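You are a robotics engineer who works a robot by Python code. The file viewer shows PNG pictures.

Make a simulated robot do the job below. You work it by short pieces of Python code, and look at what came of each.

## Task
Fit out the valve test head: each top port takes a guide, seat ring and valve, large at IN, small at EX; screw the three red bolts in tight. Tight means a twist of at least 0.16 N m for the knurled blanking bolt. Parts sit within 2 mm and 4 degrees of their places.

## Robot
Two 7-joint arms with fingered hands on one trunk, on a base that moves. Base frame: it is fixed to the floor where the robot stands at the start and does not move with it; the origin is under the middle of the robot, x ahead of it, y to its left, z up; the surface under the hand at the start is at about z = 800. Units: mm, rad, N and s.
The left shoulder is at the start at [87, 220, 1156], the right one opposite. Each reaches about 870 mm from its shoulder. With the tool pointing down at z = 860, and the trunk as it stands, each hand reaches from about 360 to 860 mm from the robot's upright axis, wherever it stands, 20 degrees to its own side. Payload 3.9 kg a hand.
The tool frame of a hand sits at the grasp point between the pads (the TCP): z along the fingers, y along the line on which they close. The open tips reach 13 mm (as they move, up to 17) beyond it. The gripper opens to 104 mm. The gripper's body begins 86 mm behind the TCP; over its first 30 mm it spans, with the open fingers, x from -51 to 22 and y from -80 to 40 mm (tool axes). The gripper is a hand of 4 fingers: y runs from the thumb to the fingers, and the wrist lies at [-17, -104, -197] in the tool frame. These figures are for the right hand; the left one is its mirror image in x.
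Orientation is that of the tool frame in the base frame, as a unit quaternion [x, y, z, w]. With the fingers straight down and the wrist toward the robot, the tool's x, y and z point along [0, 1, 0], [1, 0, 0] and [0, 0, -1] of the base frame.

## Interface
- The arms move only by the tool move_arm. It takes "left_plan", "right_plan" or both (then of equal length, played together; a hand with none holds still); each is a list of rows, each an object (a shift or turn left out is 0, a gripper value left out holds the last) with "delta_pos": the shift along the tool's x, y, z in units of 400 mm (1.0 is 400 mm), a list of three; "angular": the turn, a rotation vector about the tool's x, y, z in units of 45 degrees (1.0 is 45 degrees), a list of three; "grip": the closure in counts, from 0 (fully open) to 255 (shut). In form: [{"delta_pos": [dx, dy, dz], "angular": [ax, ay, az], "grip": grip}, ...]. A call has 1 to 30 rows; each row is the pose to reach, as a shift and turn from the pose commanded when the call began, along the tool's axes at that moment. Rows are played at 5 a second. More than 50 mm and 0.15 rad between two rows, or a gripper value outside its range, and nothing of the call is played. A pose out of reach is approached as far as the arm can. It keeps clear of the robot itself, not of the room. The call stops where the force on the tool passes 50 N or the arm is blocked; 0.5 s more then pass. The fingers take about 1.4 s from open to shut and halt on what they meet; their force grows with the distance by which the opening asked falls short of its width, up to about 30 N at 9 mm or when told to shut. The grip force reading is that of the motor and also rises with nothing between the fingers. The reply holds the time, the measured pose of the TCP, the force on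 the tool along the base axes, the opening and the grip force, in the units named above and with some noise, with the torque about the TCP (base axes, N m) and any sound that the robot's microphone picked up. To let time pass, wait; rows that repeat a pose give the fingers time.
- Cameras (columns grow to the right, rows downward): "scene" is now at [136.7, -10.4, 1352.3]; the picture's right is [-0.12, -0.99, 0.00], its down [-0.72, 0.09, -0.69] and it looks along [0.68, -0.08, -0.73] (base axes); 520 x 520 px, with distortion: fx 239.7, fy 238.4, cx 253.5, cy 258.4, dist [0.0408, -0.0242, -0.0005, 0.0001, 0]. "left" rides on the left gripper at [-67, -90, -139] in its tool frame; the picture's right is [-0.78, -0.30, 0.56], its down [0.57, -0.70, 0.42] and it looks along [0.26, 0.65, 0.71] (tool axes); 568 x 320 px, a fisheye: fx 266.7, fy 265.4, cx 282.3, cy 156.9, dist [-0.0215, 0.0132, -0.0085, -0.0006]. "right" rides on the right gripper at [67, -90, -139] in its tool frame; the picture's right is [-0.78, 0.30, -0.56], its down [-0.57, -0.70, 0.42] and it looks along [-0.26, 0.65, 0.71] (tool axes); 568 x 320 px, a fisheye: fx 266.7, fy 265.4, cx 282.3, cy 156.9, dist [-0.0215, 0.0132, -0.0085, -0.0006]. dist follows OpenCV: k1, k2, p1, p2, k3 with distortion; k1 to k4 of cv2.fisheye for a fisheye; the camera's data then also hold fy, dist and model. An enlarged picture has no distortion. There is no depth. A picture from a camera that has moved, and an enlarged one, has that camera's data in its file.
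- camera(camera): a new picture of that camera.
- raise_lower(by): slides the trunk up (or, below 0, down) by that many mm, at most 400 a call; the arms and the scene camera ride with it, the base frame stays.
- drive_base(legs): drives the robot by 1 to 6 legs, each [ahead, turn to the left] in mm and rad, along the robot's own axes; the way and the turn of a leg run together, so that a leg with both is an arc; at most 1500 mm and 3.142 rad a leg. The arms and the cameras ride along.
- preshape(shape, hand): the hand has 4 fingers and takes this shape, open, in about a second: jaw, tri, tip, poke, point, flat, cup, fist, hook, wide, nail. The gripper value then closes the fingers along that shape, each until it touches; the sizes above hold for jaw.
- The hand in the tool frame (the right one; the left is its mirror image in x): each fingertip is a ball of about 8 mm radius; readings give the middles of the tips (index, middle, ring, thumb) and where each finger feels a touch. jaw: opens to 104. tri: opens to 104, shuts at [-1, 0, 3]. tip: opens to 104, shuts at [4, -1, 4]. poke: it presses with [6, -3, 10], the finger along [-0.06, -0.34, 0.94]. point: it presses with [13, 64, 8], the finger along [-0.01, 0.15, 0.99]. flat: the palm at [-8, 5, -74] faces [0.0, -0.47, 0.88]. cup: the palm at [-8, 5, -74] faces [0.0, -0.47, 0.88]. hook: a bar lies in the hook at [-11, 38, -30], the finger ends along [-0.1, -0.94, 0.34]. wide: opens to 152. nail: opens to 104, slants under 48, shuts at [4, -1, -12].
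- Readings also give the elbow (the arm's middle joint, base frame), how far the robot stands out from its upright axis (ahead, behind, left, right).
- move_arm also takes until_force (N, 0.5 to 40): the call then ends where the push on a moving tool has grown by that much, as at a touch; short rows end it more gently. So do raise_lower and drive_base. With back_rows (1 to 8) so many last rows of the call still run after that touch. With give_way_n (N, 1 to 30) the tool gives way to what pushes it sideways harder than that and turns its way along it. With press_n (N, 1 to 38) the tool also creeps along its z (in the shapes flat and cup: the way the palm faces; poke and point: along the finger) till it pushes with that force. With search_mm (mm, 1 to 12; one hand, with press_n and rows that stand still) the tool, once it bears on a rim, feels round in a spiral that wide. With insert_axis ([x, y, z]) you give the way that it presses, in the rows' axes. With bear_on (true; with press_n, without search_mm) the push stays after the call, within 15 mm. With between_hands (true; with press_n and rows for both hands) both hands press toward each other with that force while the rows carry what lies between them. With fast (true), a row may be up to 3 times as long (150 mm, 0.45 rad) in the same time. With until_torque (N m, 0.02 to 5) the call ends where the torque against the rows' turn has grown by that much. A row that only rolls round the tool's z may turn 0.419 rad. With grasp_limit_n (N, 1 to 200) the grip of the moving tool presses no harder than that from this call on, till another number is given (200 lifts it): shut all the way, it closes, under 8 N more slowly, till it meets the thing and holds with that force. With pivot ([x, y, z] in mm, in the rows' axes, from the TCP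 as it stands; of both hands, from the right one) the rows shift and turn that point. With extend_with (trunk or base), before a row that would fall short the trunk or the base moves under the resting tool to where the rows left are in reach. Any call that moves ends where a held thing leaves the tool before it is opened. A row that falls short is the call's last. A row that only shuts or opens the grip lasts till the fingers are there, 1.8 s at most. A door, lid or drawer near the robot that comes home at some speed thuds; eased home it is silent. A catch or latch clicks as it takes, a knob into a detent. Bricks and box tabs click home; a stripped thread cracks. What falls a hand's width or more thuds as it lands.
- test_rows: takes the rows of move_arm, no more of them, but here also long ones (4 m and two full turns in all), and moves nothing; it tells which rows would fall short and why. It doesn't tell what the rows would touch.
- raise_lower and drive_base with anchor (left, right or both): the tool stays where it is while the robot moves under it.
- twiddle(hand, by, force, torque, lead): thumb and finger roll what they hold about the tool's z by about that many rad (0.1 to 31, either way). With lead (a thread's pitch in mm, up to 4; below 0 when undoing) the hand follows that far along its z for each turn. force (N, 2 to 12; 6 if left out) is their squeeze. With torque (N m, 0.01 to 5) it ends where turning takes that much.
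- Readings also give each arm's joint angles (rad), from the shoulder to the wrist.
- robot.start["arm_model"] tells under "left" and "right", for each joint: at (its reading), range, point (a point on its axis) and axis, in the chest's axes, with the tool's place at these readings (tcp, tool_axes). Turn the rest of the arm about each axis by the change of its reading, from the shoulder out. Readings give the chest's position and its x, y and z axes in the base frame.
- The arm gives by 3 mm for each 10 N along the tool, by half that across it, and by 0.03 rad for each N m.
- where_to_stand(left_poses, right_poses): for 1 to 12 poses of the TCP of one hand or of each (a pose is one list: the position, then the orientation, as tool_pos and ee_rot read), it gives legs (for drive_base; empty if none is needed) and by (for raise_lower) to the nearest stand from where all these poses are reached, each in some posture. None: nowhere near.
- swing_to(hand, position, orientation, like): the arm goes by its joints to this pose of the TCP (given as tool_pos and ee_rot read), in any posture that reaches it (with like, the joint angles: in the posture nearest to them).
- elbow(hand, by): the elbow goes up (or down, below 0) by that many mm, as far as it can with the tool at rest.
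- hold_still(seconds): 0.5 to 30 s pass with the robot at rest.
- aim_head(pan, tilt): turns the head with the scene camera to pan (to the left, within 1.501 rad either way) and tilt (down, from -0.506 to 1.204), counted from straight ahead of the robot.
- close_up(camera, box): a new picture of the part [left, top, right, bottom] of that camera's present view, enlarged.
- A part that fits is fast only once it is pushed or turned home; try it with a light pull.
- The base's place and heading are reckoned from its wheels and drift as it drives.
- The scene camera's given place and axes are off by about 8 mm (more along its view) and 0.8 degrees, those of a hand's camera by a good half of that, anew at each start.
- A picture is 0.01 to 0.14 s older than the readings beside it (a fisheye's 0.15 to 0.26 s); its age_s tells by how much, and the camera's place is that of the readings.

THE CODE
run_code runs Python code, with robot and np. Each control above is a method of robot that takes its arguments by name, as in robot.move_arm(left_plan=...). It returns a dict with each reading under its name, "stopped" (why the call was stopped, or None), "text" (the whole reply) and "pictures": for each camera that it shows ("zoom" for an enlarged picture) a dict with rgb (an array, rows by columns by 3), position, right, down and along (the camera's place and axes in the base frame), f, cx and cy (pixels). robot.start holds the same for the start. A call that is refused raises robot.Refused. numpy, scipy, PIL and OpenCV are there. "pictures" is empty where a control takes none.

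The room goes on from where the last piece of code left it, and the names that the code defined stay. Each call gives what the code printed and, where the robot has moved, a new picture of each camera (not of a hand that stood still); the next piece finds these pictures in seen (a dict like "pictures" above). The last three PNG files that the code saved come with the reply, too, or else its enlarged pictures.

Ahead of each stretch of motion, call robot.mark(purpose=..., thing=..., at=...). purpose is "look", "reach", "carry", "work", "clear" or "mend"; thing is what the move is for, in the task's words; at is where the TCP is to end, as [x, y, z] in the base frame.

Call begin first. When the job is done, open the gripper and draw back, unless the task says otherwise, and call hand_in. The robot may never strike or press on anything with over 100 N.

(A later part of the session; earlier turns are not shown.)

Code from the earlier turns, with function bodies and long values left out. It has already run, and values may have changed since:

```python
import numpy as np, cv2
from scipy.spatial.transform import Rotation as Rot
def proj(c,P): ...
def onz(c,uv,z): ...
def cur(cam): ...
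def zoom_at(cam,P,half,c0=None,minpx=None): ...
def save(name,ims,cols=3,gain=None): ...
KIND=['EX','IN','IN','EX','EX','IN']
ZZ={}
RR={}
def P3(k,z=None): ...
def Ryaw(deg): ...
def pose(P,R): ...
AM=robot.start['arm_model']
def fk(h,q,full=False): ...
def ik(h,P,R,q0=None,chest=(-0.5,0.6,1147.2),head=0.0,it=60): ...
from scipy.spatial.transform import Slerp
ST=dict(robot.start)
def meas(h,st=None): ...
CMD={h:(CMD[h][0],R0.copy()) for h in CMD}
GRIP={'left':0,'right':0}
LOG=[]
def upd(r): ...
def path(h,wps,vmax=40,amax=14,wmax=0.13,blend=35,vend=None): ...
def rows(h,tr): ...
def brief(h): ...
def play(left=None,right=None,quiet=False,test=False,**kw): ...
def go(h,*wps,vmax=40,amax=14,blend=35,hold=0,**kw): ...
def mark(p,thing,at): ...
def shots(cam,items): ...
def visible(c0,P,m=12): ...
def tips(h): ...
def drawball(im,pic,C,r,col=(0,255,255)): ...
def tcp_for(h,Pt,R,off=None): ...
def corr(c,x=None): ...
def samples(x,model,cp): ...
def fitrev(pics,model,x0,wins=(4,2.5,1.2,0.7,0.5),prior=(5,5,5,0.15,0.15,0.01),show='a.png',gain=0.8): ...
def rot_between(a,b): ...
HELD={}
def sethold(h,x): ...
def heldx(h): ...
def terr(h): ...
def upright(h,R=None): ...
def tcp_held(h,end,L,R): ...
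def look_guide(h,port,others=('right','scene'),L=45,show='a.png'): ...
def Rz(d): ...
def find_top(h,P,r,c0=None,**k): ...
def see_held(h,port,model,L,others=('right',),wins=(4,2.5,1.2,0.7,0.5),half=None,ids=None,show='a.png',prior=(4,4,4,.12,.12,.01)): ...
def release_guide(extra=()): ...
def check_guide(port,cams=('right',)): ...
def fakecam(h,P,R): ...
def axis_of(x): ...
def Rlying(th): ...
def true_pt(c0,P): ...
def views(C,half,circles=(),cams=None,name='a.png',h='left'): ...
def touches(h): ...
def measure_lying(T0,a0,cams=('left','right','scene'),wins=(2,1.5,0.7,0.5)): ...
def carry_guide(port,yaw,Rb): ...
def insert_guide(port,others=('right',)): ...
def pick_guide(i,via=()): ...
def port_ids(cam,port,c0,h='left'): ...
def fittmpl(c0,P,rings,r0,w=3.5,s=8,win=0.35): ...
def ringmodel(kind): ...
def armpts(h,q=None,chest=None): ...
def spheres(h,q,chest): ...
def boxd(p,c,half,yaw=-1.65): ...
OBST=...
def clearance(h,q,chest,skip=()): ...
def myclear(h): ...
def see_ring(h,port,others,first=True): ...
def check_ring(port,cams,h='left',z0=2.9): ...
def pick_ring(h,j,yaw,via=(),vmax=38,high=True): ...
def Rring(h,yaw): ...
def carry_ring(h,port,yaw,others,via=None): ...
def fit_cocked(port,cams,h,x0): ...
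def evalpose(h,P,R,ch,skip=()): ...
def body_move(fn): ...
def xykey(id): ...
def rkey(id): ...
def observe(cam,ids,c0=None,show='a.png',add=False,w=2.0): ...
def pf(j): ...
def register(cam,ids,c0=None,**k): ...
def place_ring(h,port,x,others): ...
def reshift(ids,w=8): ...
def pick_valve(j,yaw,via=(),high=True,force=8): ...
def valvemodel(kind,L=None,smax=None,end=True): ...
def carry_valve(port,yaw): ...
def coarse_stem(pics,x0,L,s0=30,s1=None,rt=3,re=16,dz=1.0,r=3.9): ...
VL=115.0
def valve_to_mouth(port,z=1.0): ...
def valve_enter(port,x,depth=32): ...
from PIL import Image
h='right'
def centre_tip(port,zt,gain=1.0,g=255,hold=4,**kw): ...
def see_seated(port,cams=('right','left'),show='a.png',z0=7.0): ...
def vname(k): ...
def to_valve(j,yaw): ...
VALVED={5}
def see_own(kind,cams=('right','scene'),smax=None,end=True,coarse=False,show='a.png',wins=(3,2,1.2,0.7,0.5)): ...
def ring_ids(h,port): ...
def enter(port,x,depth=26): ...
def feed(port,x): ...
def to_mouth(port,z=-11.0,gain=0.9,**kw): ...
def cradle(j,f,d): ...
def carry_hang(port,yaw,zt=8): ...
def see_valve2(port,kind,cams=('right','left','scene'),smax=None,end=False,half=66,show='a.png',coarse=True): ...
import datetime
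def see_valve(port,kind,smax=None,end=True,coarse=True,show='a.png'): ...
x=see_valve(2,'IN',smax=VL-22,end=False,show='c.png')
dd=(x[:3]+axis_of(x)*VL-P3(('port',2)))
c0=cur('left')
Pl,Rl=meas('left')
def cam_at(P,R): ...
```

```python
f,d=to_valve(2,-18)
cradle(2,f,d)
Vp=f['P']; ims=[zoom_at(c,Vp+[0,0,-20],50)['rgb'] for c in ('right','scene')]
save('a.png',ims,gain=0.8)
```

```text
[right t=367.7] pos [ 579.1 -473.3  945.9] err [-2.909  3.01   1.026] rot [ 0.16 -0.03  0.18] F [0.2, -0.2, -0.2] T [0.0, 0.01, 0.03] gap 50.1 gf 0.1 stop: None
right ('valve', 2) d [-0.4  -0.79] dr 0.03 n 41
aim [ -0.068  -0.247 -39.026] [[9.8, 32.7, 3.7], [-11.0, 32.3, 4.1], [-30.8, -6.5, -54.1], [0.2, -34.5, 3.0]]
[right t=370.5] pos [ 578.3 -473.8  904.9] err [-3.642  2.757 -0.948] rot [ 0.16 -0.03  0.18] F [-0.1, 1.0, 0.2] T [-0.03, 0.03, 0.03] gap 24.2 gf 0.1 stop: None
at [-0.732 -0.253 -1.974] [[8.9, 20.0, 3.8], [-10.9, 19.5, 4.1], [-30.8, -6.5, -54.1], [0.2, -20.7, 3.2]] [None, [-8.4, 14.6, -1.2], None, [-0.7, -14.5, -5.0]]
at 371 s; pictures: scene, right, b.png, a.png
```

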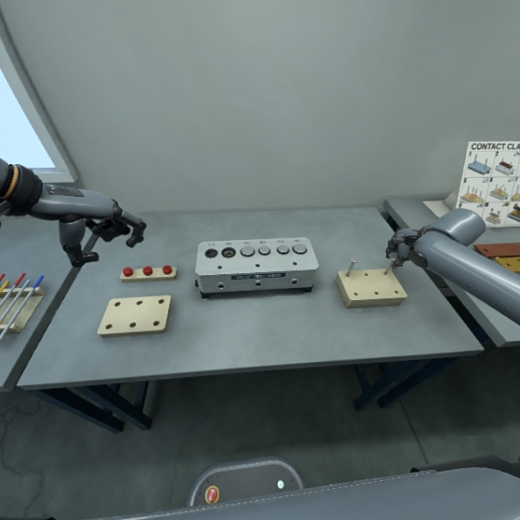

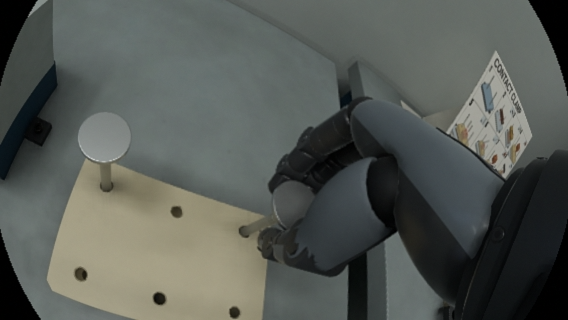

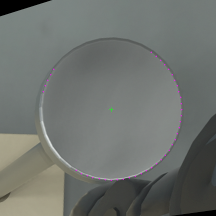

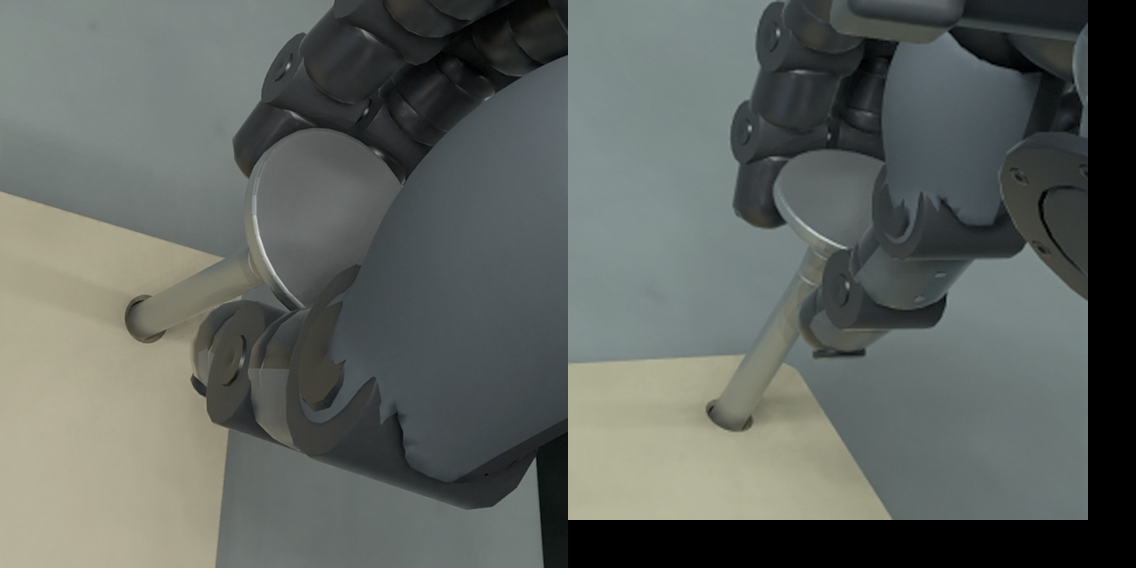

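```python
def ring_ids(h,port):
    ids={}
    for cam in ('left','right','scene'):
        c0=cur(cam); cand=[('seat',j) for j in range(6) if j not in VALVED]+[('hole',j) for j in range(3 if cam!='right' else 2)]
        ids[cam]=[k for k in cand if visible(c0,P3(xykey(k)),12)]
    return ids
carry_hang(1,25)
ids=ring_ids('right',1)
for c in ids: register(c,ids[c],show=None)
x=see_valve(1,'IN')
```

```text
rows 30 33
[right t=376.8] pos [ 639.7    3.6 1032.7] err [-5.246  1.75  -0.553] rot [0.   0.   0.07] F [-0.9, 0.3, -0.6] T [-0.04, 0.03, -0.01] gap 25.5 gf 0.0 stop: None
[[6.8, 17.9, -6.0], None, None, [-0.6, -15.2, -5.1]] [[8.9, 20.0, 3.8], [-11.0, 19.9, 4.6], [-30.8, -6.5, -54.1], [0.3, -21.3, 2.7]]
 reg left [-0.04 -0.09  0.07] [-0.1  0.2  0. ] {'s0': 0.8, 's1': 0.8, 'h0': 0.5, 'h1': 0.5, 'h2': 0.6}
 reg right [ 0.03 -0.05  0.03] [-0.1 -0.2 -0.1] {'s0': 0.3, 's1': 0.3, 'h0': 0.1}
 reg scene [-0.    0.   -0.02] [0. 0. 0.] {'s1': 0.7, 'h0': 0.5, 'h1': 0.4, 'h2': 0.3}
 valve [ 642.423    3.797 1042.003   -0.024    0.076    0.   ] moved [-1.083  1.733  0.103 -0.024  0.076] ['62/94', '68/94', '72/94'] tip-port [-4.024  9.168  7.21 ]
held {'top': array([-0.972,  2.551, -9.303]), 'ax': array([0.078, 0.011, 0.997])}
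at 377 s; pictures: scene, right, a.png
```

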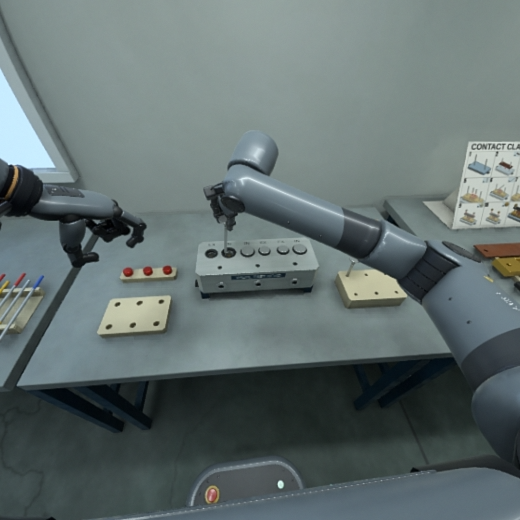

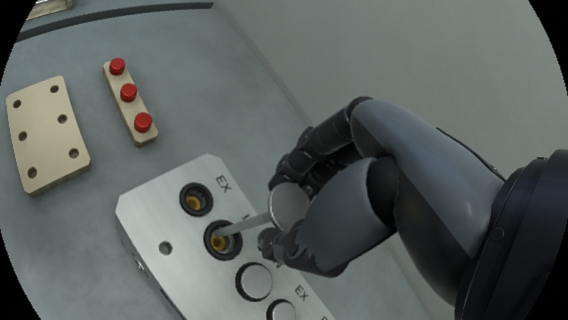

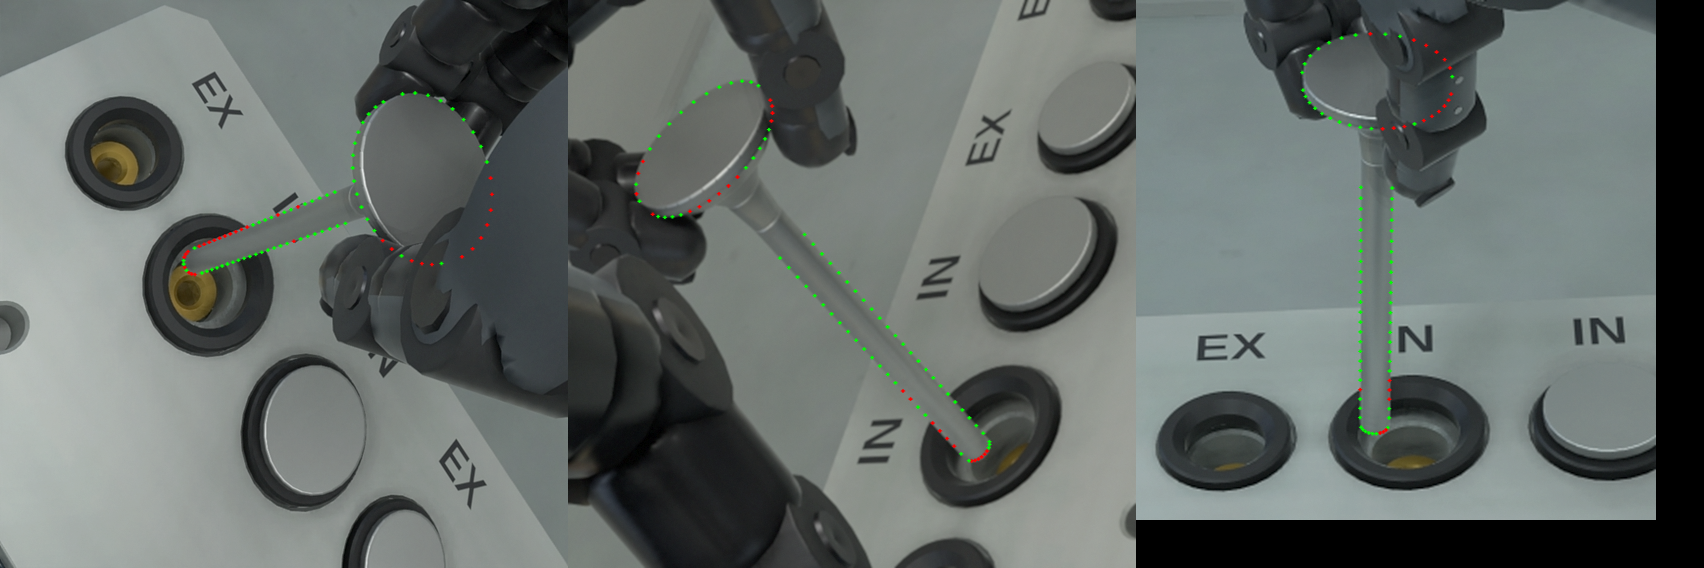

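```python
def to_mouth(port,z=-11.0,gain=0.9,part=1.0,**kw):
    h='right'; Pp=P3(('port',port)); P,R=CMD[h]; Et=HELD[h]['top']+HELD[h]['ax']*VL; g=GRIP[h]
    R1=Slerp([0,1],Rot.from_matrix([R,upright(h)]))(part).as_matrix()
    E0=meas(h)[0]+R@Et; d=Pp+[0,0,z]-E0; sl=Slerp([0,1],Rot.from_matrix([R,R1])); tr=[]
    full=(R@Et-R1@Et+d)[:2]; less=full*(1-gain)
    for sx,sz in ((0.25,0.06),(0.6,0.22),(0.9,0.45),(1,0.7),(1,0.9),(1,1)):
        Rk=sl(sx).as_matrix(); tr.append((P+R@Et-Rk@Et+np.r_[(d[:2]-less)*sx,d[2]*sz],Rk,g))
    play(right=tr+[tr[-1]]*4,**kw); print(ST['right_fingertips'],ST.get('right_touch'))
    return see_valve(port,KIND[port],smax=VL-22,end=False)
x=to_mouth(1,z=-11.5,part=0.55,gain=0.8)
```

```text
[right t=379.4] pos [ 644.5    1.2 1016.3] err [-2.577  3.176  1.489] rot [-0.09  0.28  0.16] F [0.7, 0.3, -1.4] T [-0.01, 0.04, -0.01] gap 22.7 gf 0.1 stop: None
[[9.4, 20.6, 5.3], [-11.0, 19.9, 4.6], [-30.8, -6.5, -54.1], [0.1, -20.1, 3.0]] [[7.0, 18.6, -4.6], [-8.9, 15.7, -1.3], None, [-0.6, -15.2, -5.4]]
 valve [ 645.973    1.419 1024.516   -0.022    0.024    0.   ] moved [-1.13  -0.365 -1.105 -0.012 -0.01 ] ['58/84', '67/84', '62/84'] tip-port [ -0.351   0.901 -10.574]
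held {'top': array([-0.778,  1.379, -8.198]), 'ax': array([ 0.075, -0.004,  0.997])}
at 380 s; pictures: scene, right, a.png
```

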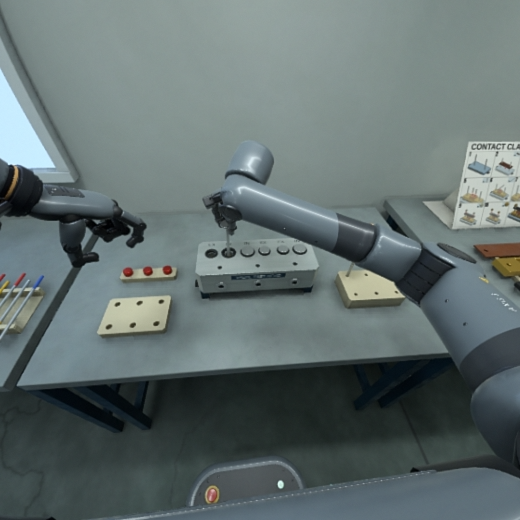

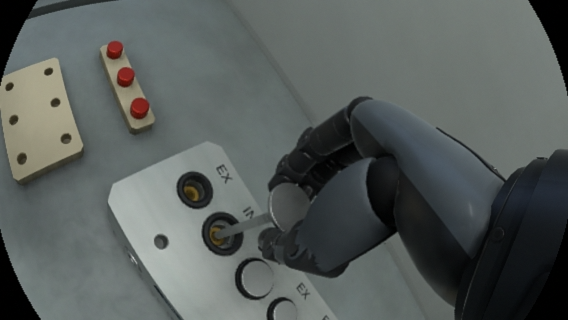

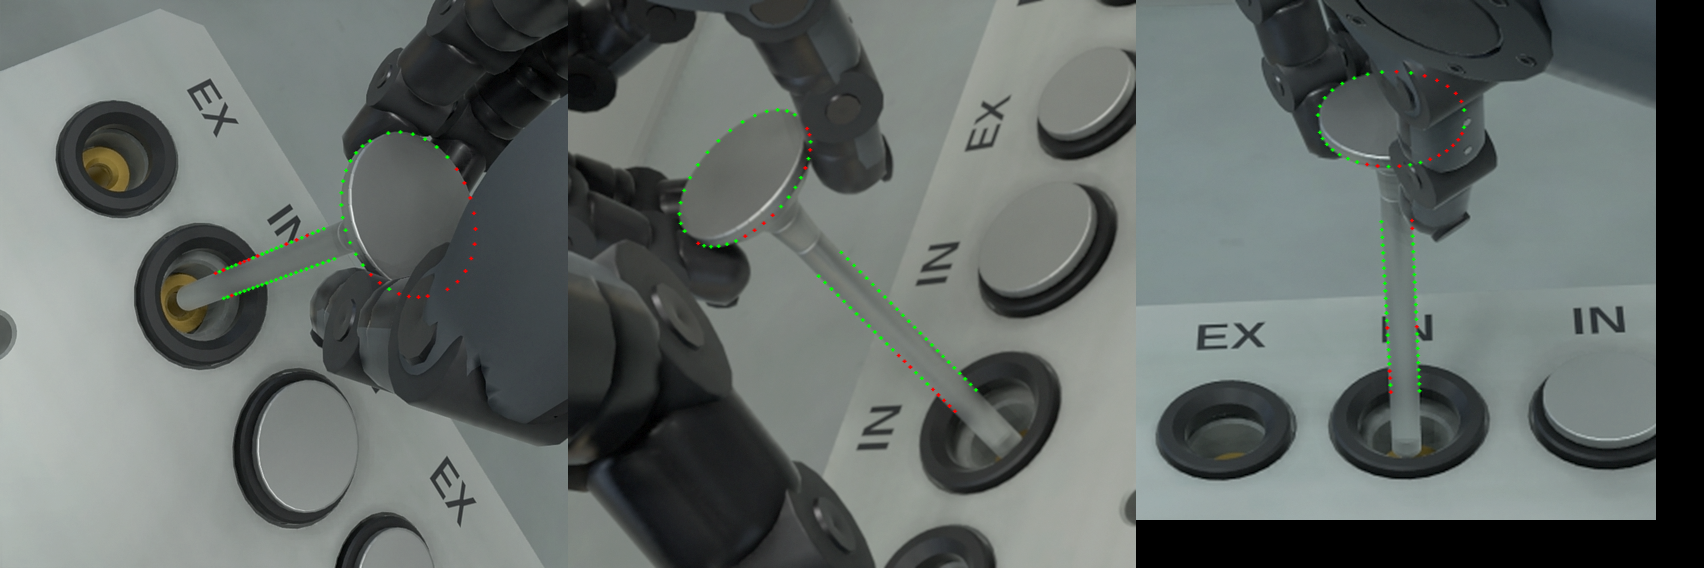

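```python
x1,ok=enter(1,x,depth=26)
if ok: feed(1,x1)
```

```text
[right t=381.7] pos [ 643.3    1.7 1000.1] err [-3.952  4.126  0.714] rot [-0.09  0.28  0.16] F [-0.5, -0.5, 0.3] T [-0.01, 0.01, 0.01] gap 23.2 gf 0.1 stop: None
[[7.0, 18.6, -4.6], [-8.9, 15.7, -1.3], None, [-0.6, -15.2, -5.4]]
 valve [ 644.635    1.033 1007.051   -0.015    0.031    0.   ] moved [-0.138 -0.886 -1.265  0.007  0.007] ['21/84', '16/84', '22/84'] tip-port [ -0.859   1.286 -28.034]
held {'top': array([-1.468,  0.887, -6.899]), 'ax': array([0.078, 0.005, 0.997])}
head went down 17.465371254797446 of 15.4259177445457
[right t=385.5] pos [643.8   2.9 938.4] err [-2.922  3.958  0.614] rot [-0.09  0.28  0.16] F [0.7, -0.7, -0.1] T [0.0, 0.01, -0.03] gap 50.9 gf 0.0 stop: None
[[10.2, 33.9, 3.6], [-11.0, 34.7, 3.7], [-30.8, -6.5, -54.1], [-1.2, -34.7, 3.1]]
seated 1 [ 1.501 -1.233  4.602] slope [-0.024  0.014] ['17/36', '19/36']
at 386 s; pictures: scene, right, a.png, b.png
```

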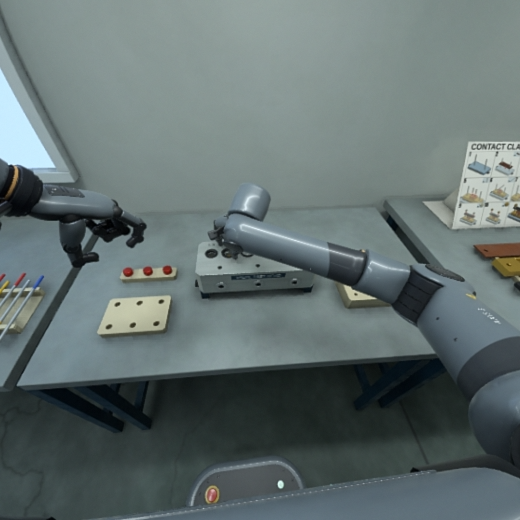

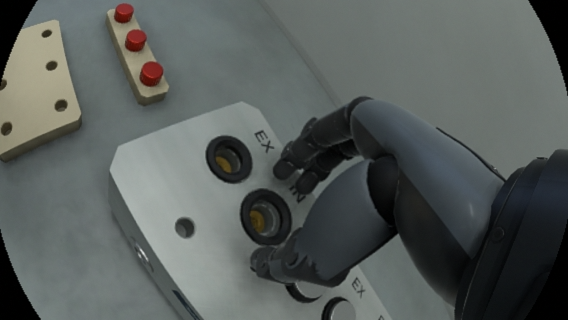

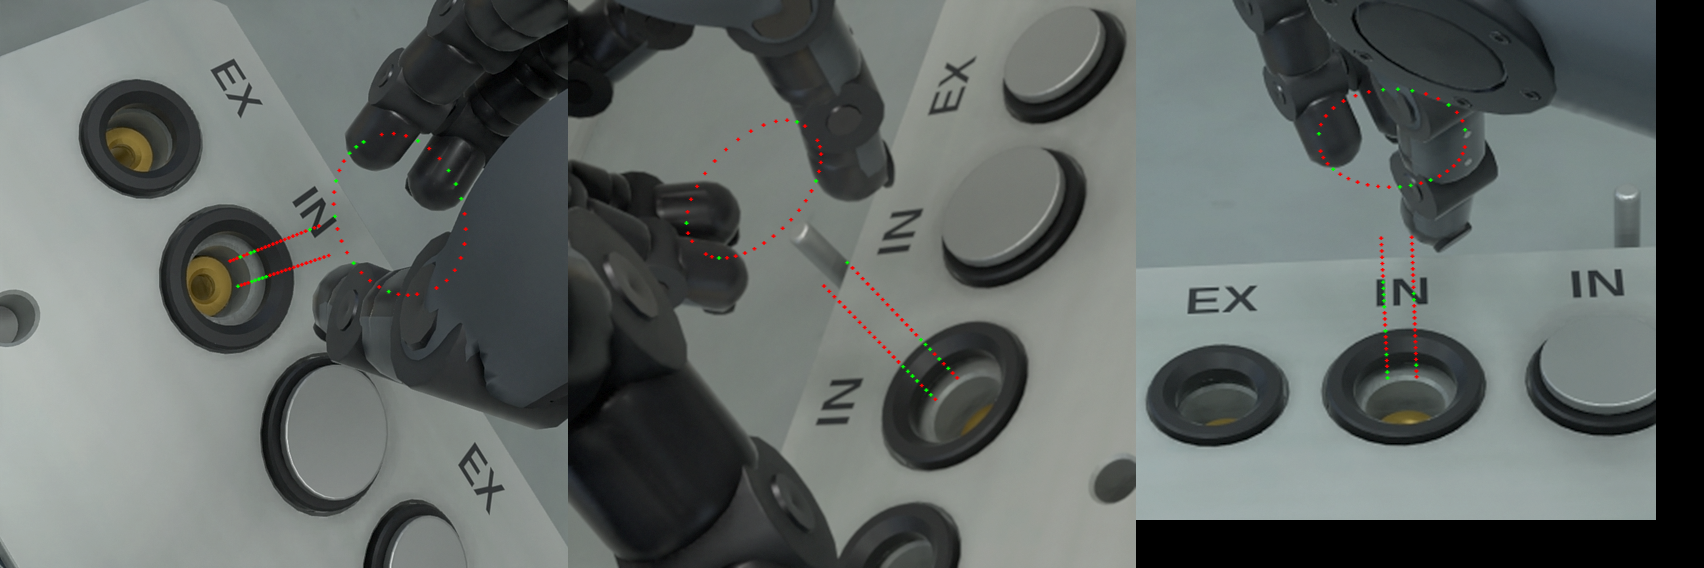

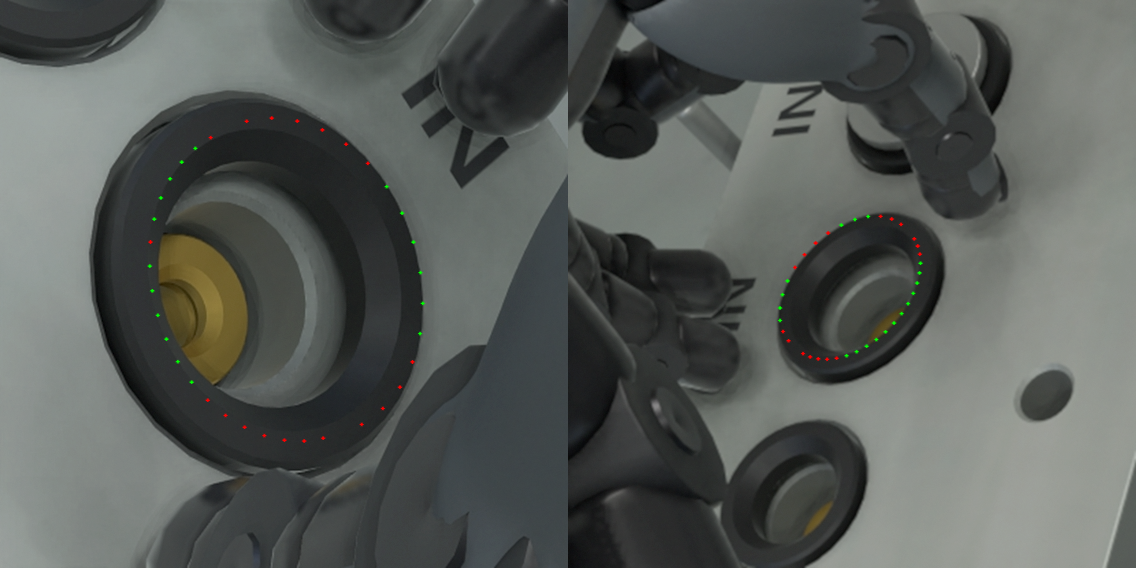

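```python
VALVED.discard(1)
for r in LOG[-2:]:
    print([l for l in r['text'].split('\n') if any(w in l.lower() for w in ('sound','thud','touch','stop','left the','time','heard'))])
cs={c:cur(c) for c in ('left','right','scene')}
G=np.array([770,-80,880.])
pics={c:zoom_at(c,G,90,cs[c]) for c in ('left','scene')}
save('a.png',[p['rgb'] for p in pics.values()],gain=0.8)
Image.fromarray(cs['left']['rgb']).resize((1136,640)).save('b.png')
```

```text
[]
[]
at 386 s; pictures: a.png, b.png
```

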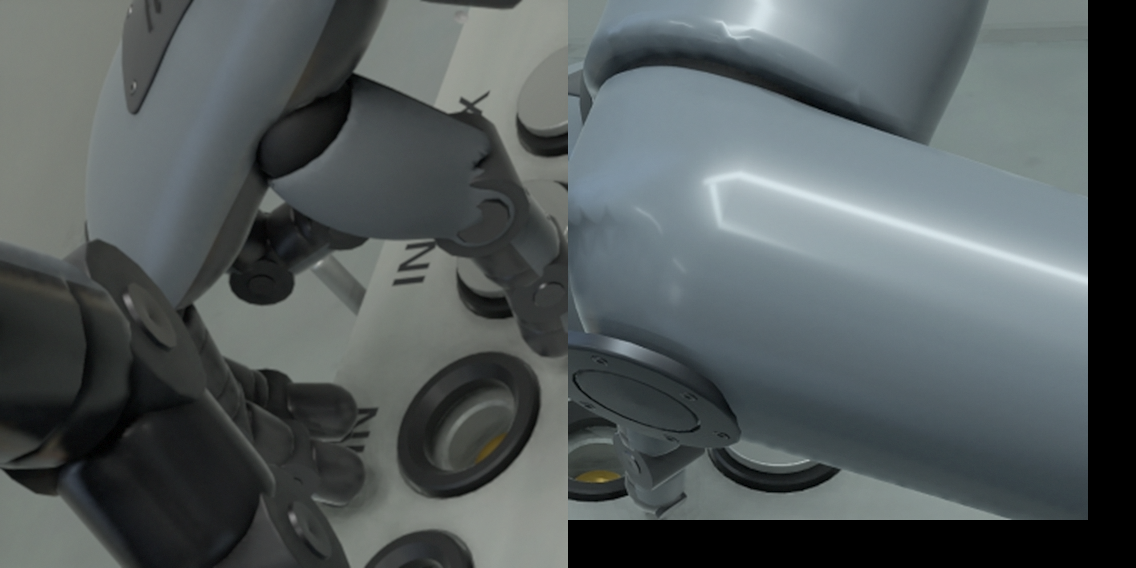

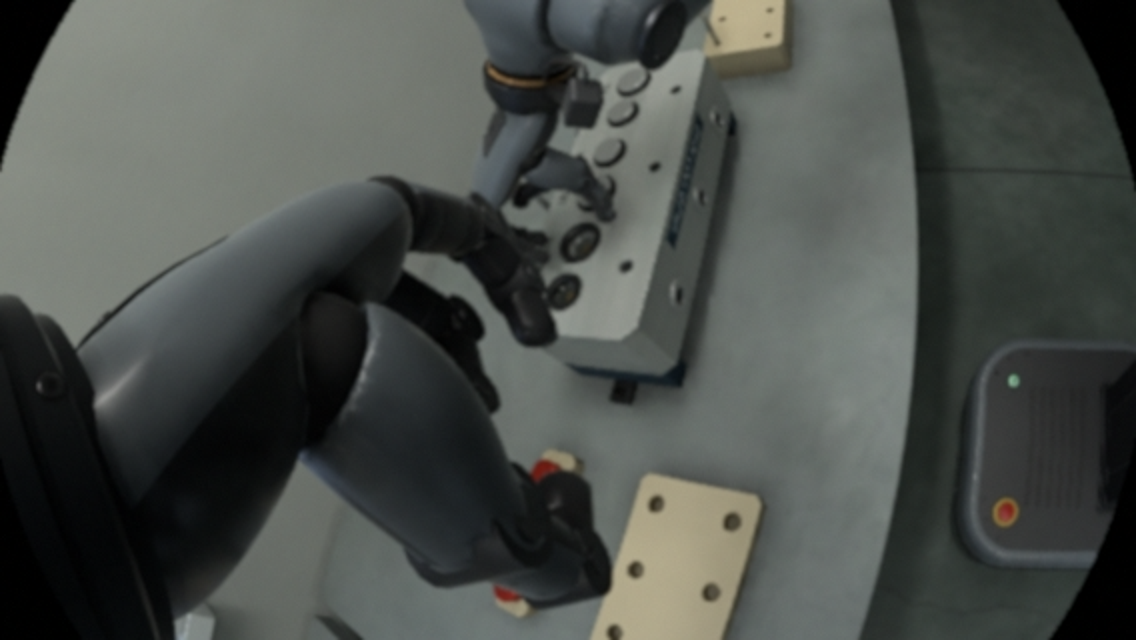

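```python
print(OBST)
def Rside(a,up):   # left hand, tool z horizontal at azimuth a; up=True: index side up
    z=np.array([np.cos(np.radians(a)),np.sin(np.radians(a)),0]); x=np.array([0,0,-1. if up else 1.]); return np.c_[x,np.cross(z,x),z]
ch=np.array(ST['chest position']); print(ch)
rng=np.random.default_rng(0); rg=np.array(AM['left']['range'])
def sols(h,P,R,n=30):
    rg=np.array(AM[h]['range']); out=[]
    for k in range(n):
        q0=np.array(ST[h+'_joint angles']) if k==0 else rg[:,0]+(rg[:,1]-rg[:,0])*rng.random(7)
        q,e=ik(h,P,R,q0,chest=ch,it=100)
        if e<1: out.append((np.minimum(q-rg[:,0],rg[:,1]-q).min(),q))
    return out
Pp=P3(('port',1))
for nm,P,R in [('ins down -20',np.r_[Pp[:2],955],Rside(-20,False)),('ins down -40',np.r_[Pp[:2],955],Rside(-40,False)),('ins down 0',np.r_[Pp[:2],955],Rside(0,False)),('ho up -60',np.array([580,40,1060.]),Rside(-60,True)),('ho up -80',np.array([580,40,1060.]),Rside(-80,True)),('ho down -20',np.array([580,40,1060.]),Rside(-20,False))]:
    s=sols('left',P,R); s.sort(key=lambda t:-t[0]); print(nm,len(s))
    for m,q in s[:4]: print('   ',round(m,2),q.round(2),'elbow',(fk('left',q,True)[2][3]+ch).round(),clearance('left',q,ch))
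```

```text
{'head': (array([625.5, -75.3, 860. ]), array([ 66., 172.,  63.]), -1.65), 'valves': (array([ 548, -416,  860]), array([55., 80., 62.]), -1.65)}
[   5.8   -2.2 1199.7]
ins down -20 15
    0.92 [ 0.39  0.63 -0.79  1.59 -0.38  0.28 -0.48] elbow [211. 365. 983.] (6, 'hand', 'head')
    0.82 [ 0.46  0.73 -0.92  1.69  0.12  0.2  -0.89] elbow [ 223.  384. 1005.] (6, 'hand', 'head')
    0.75 [ 0.26  0.35 -0.43  1.47 -1.14  0.55 -0.01] elbow [181. 303. 940.] (6, 'hand', 'head')
    0.7 [ 0.55  0.82 -1.    1.81  0.79  0.14 -1.46] elbow [ 237.  400. 1032.] (6, 'hand', 'head')
ins down -40 18
    1.08 [ 0.8   0.86 -1.26  1.43  0.17  0.7  -0.7 ] elbow [ 284.  394. 1077.] (6, 'hand', 'head')
    0.86 [ 0.46  0.45 -0.51  1.23 -0.87  0.95 -0.14] elbow [236. 322. 975.] (6, 'hand', 'head')
    0.59 [ 0.4   0.19 -0.14  1.18 -1.31  1.17 -0.03] elbow [222. 261. 949.] (6, 'hand', 'head')
    0.57 [ 1.43  0.84 -1.93  1.25 -2.29 -0.95  2.33] elbow [ 354.  349. 1209.] (6, 'hand', 'head')
ins down 0 19
    0.89 [ 0.77  0.84 -1.27  1.62 -1.31 -0.49  0.86] elbow [ 280.  391. 1068.] (2, 'hand', 'head')
    0.88 [ 0.92  0.87 -1.45  1.63 -1.24 -0.6   0.93] elbow [ 300.  390. 1099.] (2, 'hand', 'head')
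    0.88 [ 1.1   0.88 -1.67  1.64 -1.17 -0.72  1.01] elbow [ 322.  382. 1136.] (2, 'hand', 'head')
    0.86 [ 0.32  0.51 -0.61  1.61 -2.    0.01  1.03] elbow [195. 340. 961.] (2, 'hand', 'head')
ho up -60 20
    0.46 [ 1.36  1.2  -1.95  2.05 -0.83 -1.01 -2.29] elbow [ 291.  431. 1226.] (85, 'hand', 'head')
    0.45 [-0.07  0.04 -0.1   2.02 -2.38  0.48 -2.24] elbow [ 83. 231. 909.] (85, 'hand', 'head')
    0.39 [ 1.56  1.14 -2.18  2.05 -0.79 -1.09 -2.18] elbow [ 307.  410. 1261.] (85, 'hand', 'head')
    0.39 [-0.05  0.2  -0.47  2.13 -0.15 -0.44  1.87] elbow [ 88. 265. 913.] (85, 'hand', 'head')
ho up -80 20
    0.67 [ 0.67  1.2  -0.96  1.84 -1.89 -0.22 -1.57] elbow [ 224.  465. 1128.] (85, 'hand', 'head')
    0.65 [ 0.55  1.15 -0.79  1.86 -2.16 -0.12 -1.36] elbow [ 213.  463. 1105.] (85, 'hand', 'head')
    0.49 [ 0.22  0.81 -0.62  2.02  0.05 -0.09  2.3 ] elbow [ 161.  415. 1000.] (85, 'hand', 'head')
    0.44 [ 0.2   0.77 -0.58  2.07  0.35 -0.16  1.97] elbow [156. 407. 990.] (85, 'hand', 'head')
ho down -20 16
    0.62 [ 0.11  0.29 -0.13  1.89 -1.63  0.8   0.53] elbow [138. 298. 926.] (117, 'cam', 'head')
    0.62 [ 0.12  0.39 -0.19  1.9  -1.56  0.72  0.53] elbow [142. 322. 935.] (117, 'cam', 'head')
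    0.61 [ 0.17  0.59 -0.32  1.9  -1.38  0.54  0.5 ] elbow [154. 371. 962.] (117, 'cam', 'head')
    0.6 [ 0.22  0.73 -0.44  1.92 -1.2   0.4   0.42] elbow [164. 400. 987.] (117, 'cam', 'head')
at 386 s; pictures: none, as the robot has not moved
```

```python
h='right'; P0,Rn=CMD[h]; R=Ryaw(80); S0=np.array([721.,-62,915.3]); e=terr(h)*[1,1,0]
tgt=S0-R@np.array([-1.5,0.5,-8.5])
mark('mend','large valve',tgt)
tr=path(h,[(P0+[4,0,42],Rn,GRIP[h]),(tgt+[0,0,72]-e,R,178),(tgt+[0,0,44]-e,R,178)],vmax=30,amax=10,blend=25)
print(len(tr),play(right=tr,test=True))
play(right=tr+[tr[-1]]*3); print(myclear(h),ST['right_fingertips'])
cs={c:cur(c) for c in ('left','right','scene')}
pics={c:zoom_at(c,S0+[0,0,-20],60,cs[c]) for c in cs}
save('a.png',[p['rgb'] for p in pics.values()],gain=0.8)
```

```text
13 every row is in reach
right fingertips at the last pose, as now bent (base frame): [[714.0, -28.0, 948.0], [735.0, -31.0, 948.0], [747.0, -75.0, 1006.0], [713.0, -97.0, 949.0]]
[right t=388.8] pos [719.3 -63.4 951.6] err [-3.058  2.789  0.8  ] rot [ 0.23 -0.02  0.13] F [0.0, 1.0, -0.3] T [-0.03, 0.03, 0.01] gap 31.5 gf 0.1 stop: None
(37, 'hand', 'head') [[9.2, 24.0, 3.4], [-11.4, 24.1, 3.8], [-30.8, -6.5, -54.1], [0.3, -24.2, 3.6]]
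at 389 s; pictures: scene, right, a.png
```

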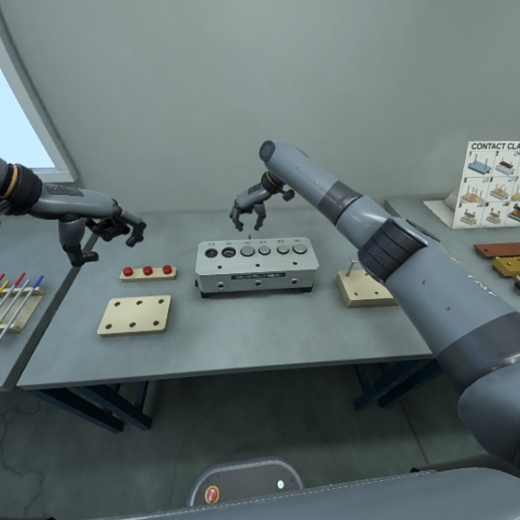

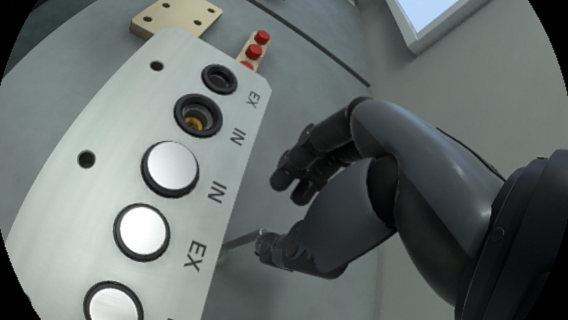

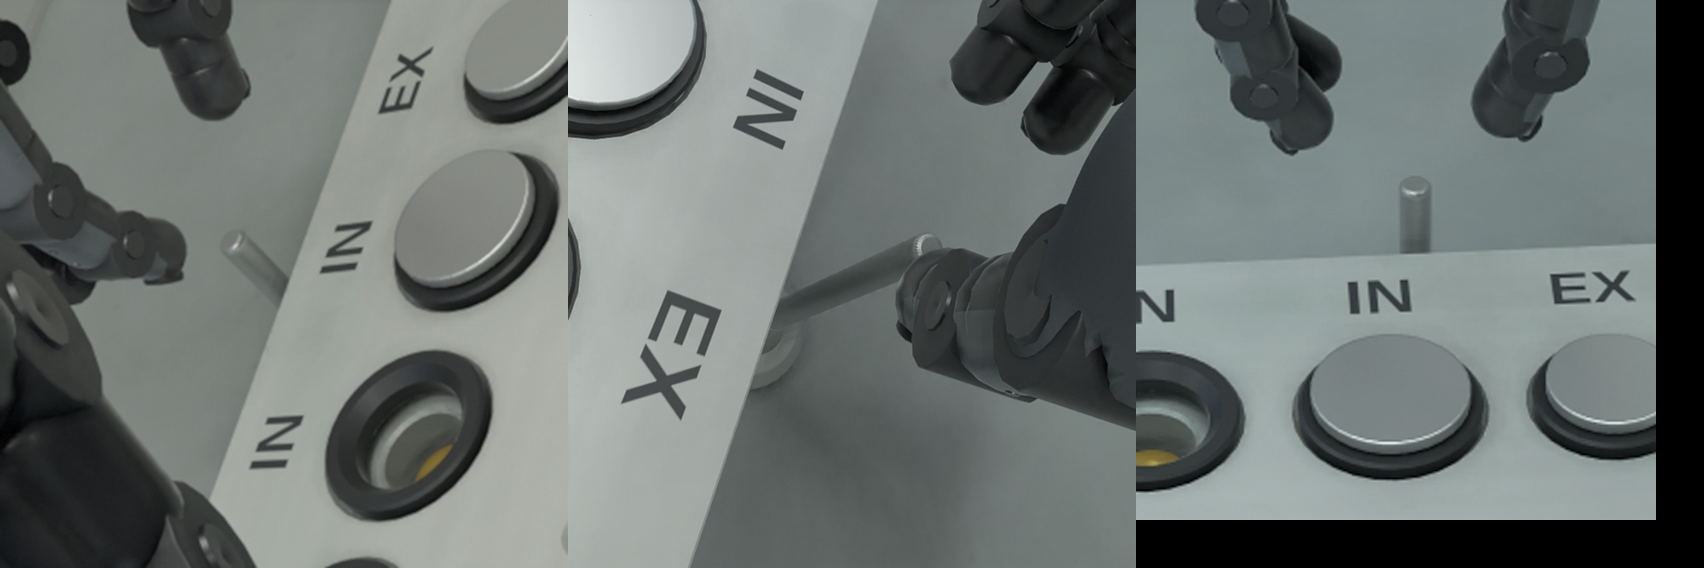

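```python
ids=ring_ids('right',1); pics={}
for c in ('left','right','scene'):
    k=register(c,ids[c]); pics[c]=zoom_at(c,S0+[0,0,-20],60,k)
uv={'left':(233.5,240),'right':(358,247),'scene':(279,186)}
for c in pics: print(c,onz(corr(pics[c]),uv[c],915.3))
print('edge',[onz(corr(pics['right']),u,920.15) for u in ((309,0),(122,567))])
```

```text
 reg left [-0.02 -0.08  0.05] [-0.1  0.1 -0.2] {'s0': 0.9, 's1': 0.9, 'h0': 0.6, 'h1': 0.5, 'h2': 0.5}
 reg right [-0.07  0.01 -0.13] [0.1 0.2 0.2] {'s0': 0.6, 's1': 1.1, 'h0': 0.2, 'h1': 0.1}
 reg scene [ 0.   -0.    0.01] [ 0.   0.1 -0.3] {'s0': 0.7, 's1': 1.1, 'h0': 0.6, 'h1': 0.4, 'h2': 0.4}
left [[725.076 -65.196 915.3  ]]
right [[724.755 -65.965 915.3  ]]
scene [[724.904 -65.784 915.3  ]]
edge [array([[695.678, -15.249, 920.15 ]]), array([[ 692.526, -132.283,  920.15 ]])]
at 389 s; pictures: 2515_zoom.png, 2516_zoom.png, 2517_zoom.png
```

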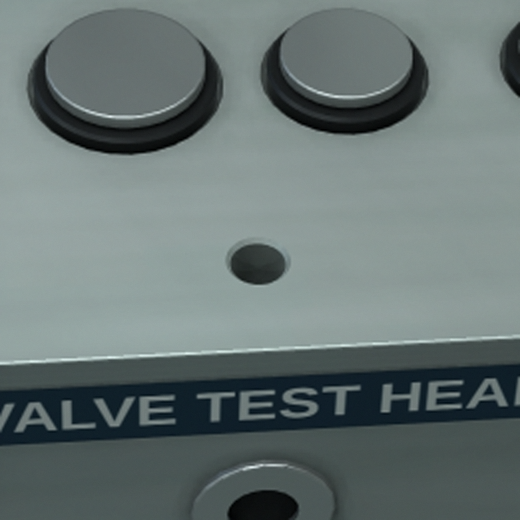

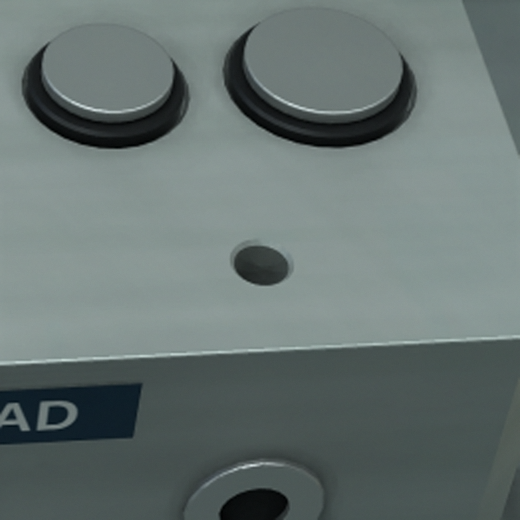

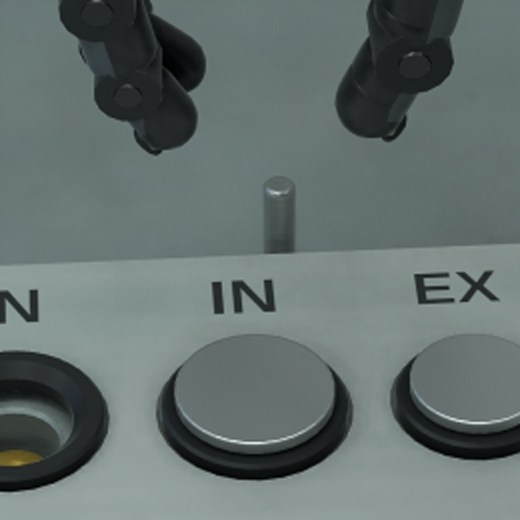

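```python
S0=np.array([724.9,-65.7,915.3]); SC=np.array([-1.3,1.5,-10.5]); P,R=CMD[h]
d=S0-(meas(h)[0]+R@SC); print(d); mark('mend','large valve',meas(h)[0]+d)
P1=P+d*[0.9,0.9,1]
tr=[(P+(P1-P)*[sx,sx,sz],R,g) for sx,sz,g in ((0.3,0.1,178),(0.75,0.3,180),(1,0.52,184),(1,0.72,190),(1,0.88,194),(1,0.97,196),(1,1,196))]
play(right=tr+[tr[-1]]*3,until_force=8,grasp_limit_n=10)
print('off',meas(h)[0]+R@SC-S0,ST['right_fingertips'])
k=register('right',ring_ids('right',1)['right']); ims=[zoom_at('right',S0+[0,0,-10],35,k)['rgb'],zoom_at('scene',S0+[0,0,0],35)['rgb'],zoom_at('left',S0,35)['rgb']]
save('a.png',ims,gain=0.7)
```

```text
[  4.059  -3.551 -46.8  ]
[right t=391.6] pos [722.1 -65.7 906.2] err [-3.912  3.686  2.2  ] rot [ 0.23 -0.02  0.13] F [-0.2, 0.1, 0.4] T [0.03, -0.02, 0.01] gap 25.8 gf 0.1 stop: None
off [-1.259  1.251  1.4  ] [[8.5, 19.6, 4.2], [-11.4, 20.4, 3.6], [-30.8, -6.5, -54.1], [-0.4, -21.1, 3.5]]
 reg right [-0.08  0.1  -0.15] [ 0.9  0.9 -0.1] {'s0': 1.2, 's1': 1.2, 'h0': 0.5, 'h1': 0.3}
at 392 s; pictures: scene, right, a.png
```

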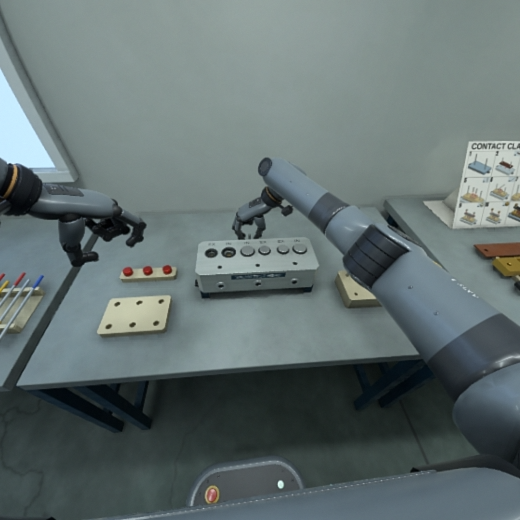

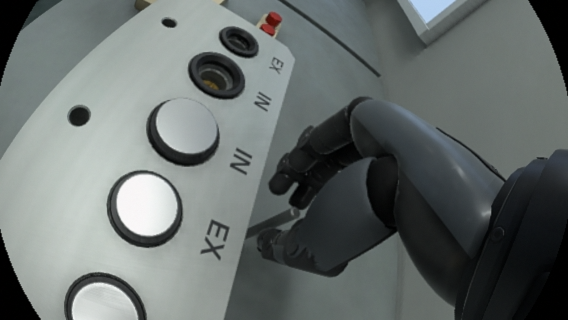

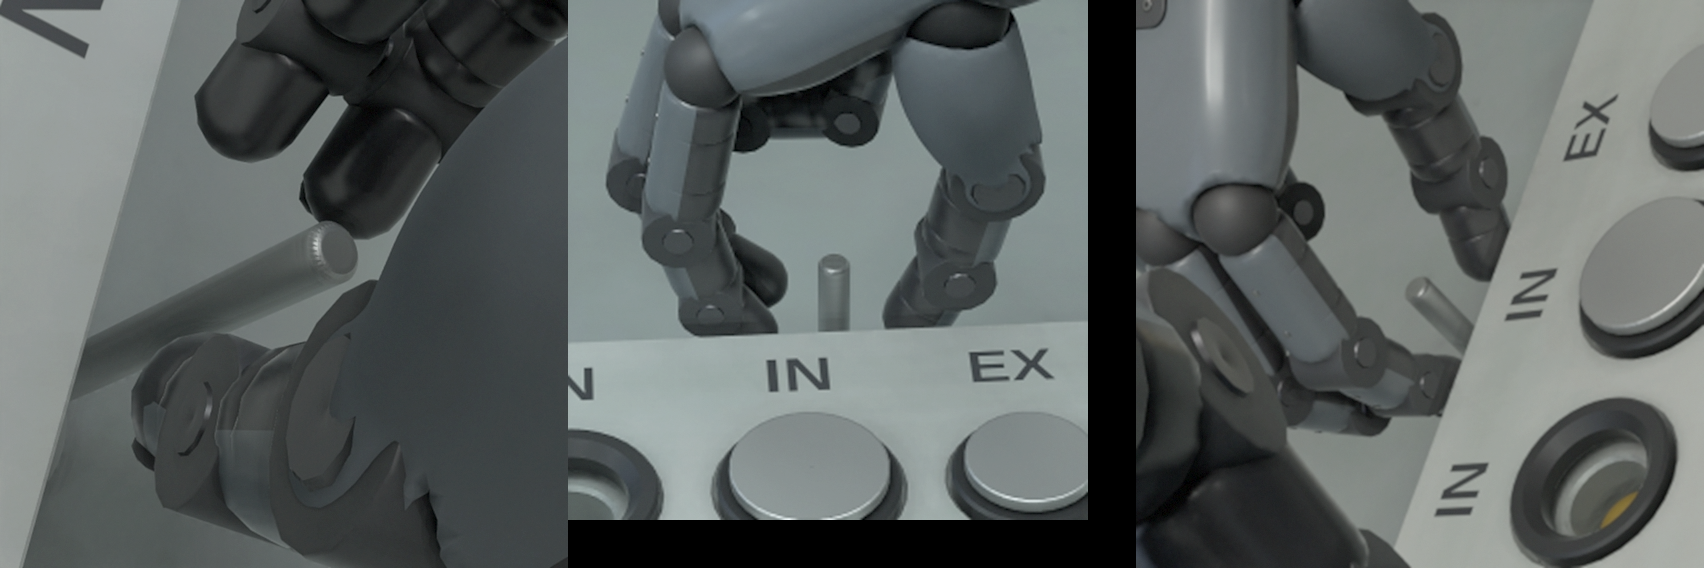

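```python
P,R=CMD[h]; P1=P+[0.6,-0.4,-1.0]
play(right=[(P1,R,225),(P1,R,255)]+[(P1,R,255)]*5,grasp_limit_n=10)
print('off',meas(h)[0]+R@SC-S0,ST['right_fingertips'],ST.get('right_touch'))
ims=[zoom_at('right',S0+[0,0,-10],35)['rgb'],zoom_at('scene',S0+[0,0,0],35)['rgb'],zoom_at('left',S0,35)['rgb']]
save('a.png',ims,gain=0.7)
```

```text
[right t=394.2] pos [723.1 -65.7 903.5] err [-3.512  4.086  0.5  ] rot [ 0.23 -0.02  0.13] F [0.5, -0.5, -0.1] T [-0.01, 0.03, -0.02] gap 0.9 gf 6.3 stop: None
off [-0.259  1.251 -1.3  ] [[7.6, 3.8, 2.8], [-11.2, 6.8, 4.5], [-30.3, -6.2, -62.6], [0.8, -8.0, 1.4]] [[1.8, 1.4, 3.1], [-8.3, 2.9, 5.0], None, [-2.0, -3.0, 2.0]]
at 394 s; pictures: scene, right, a.png
```

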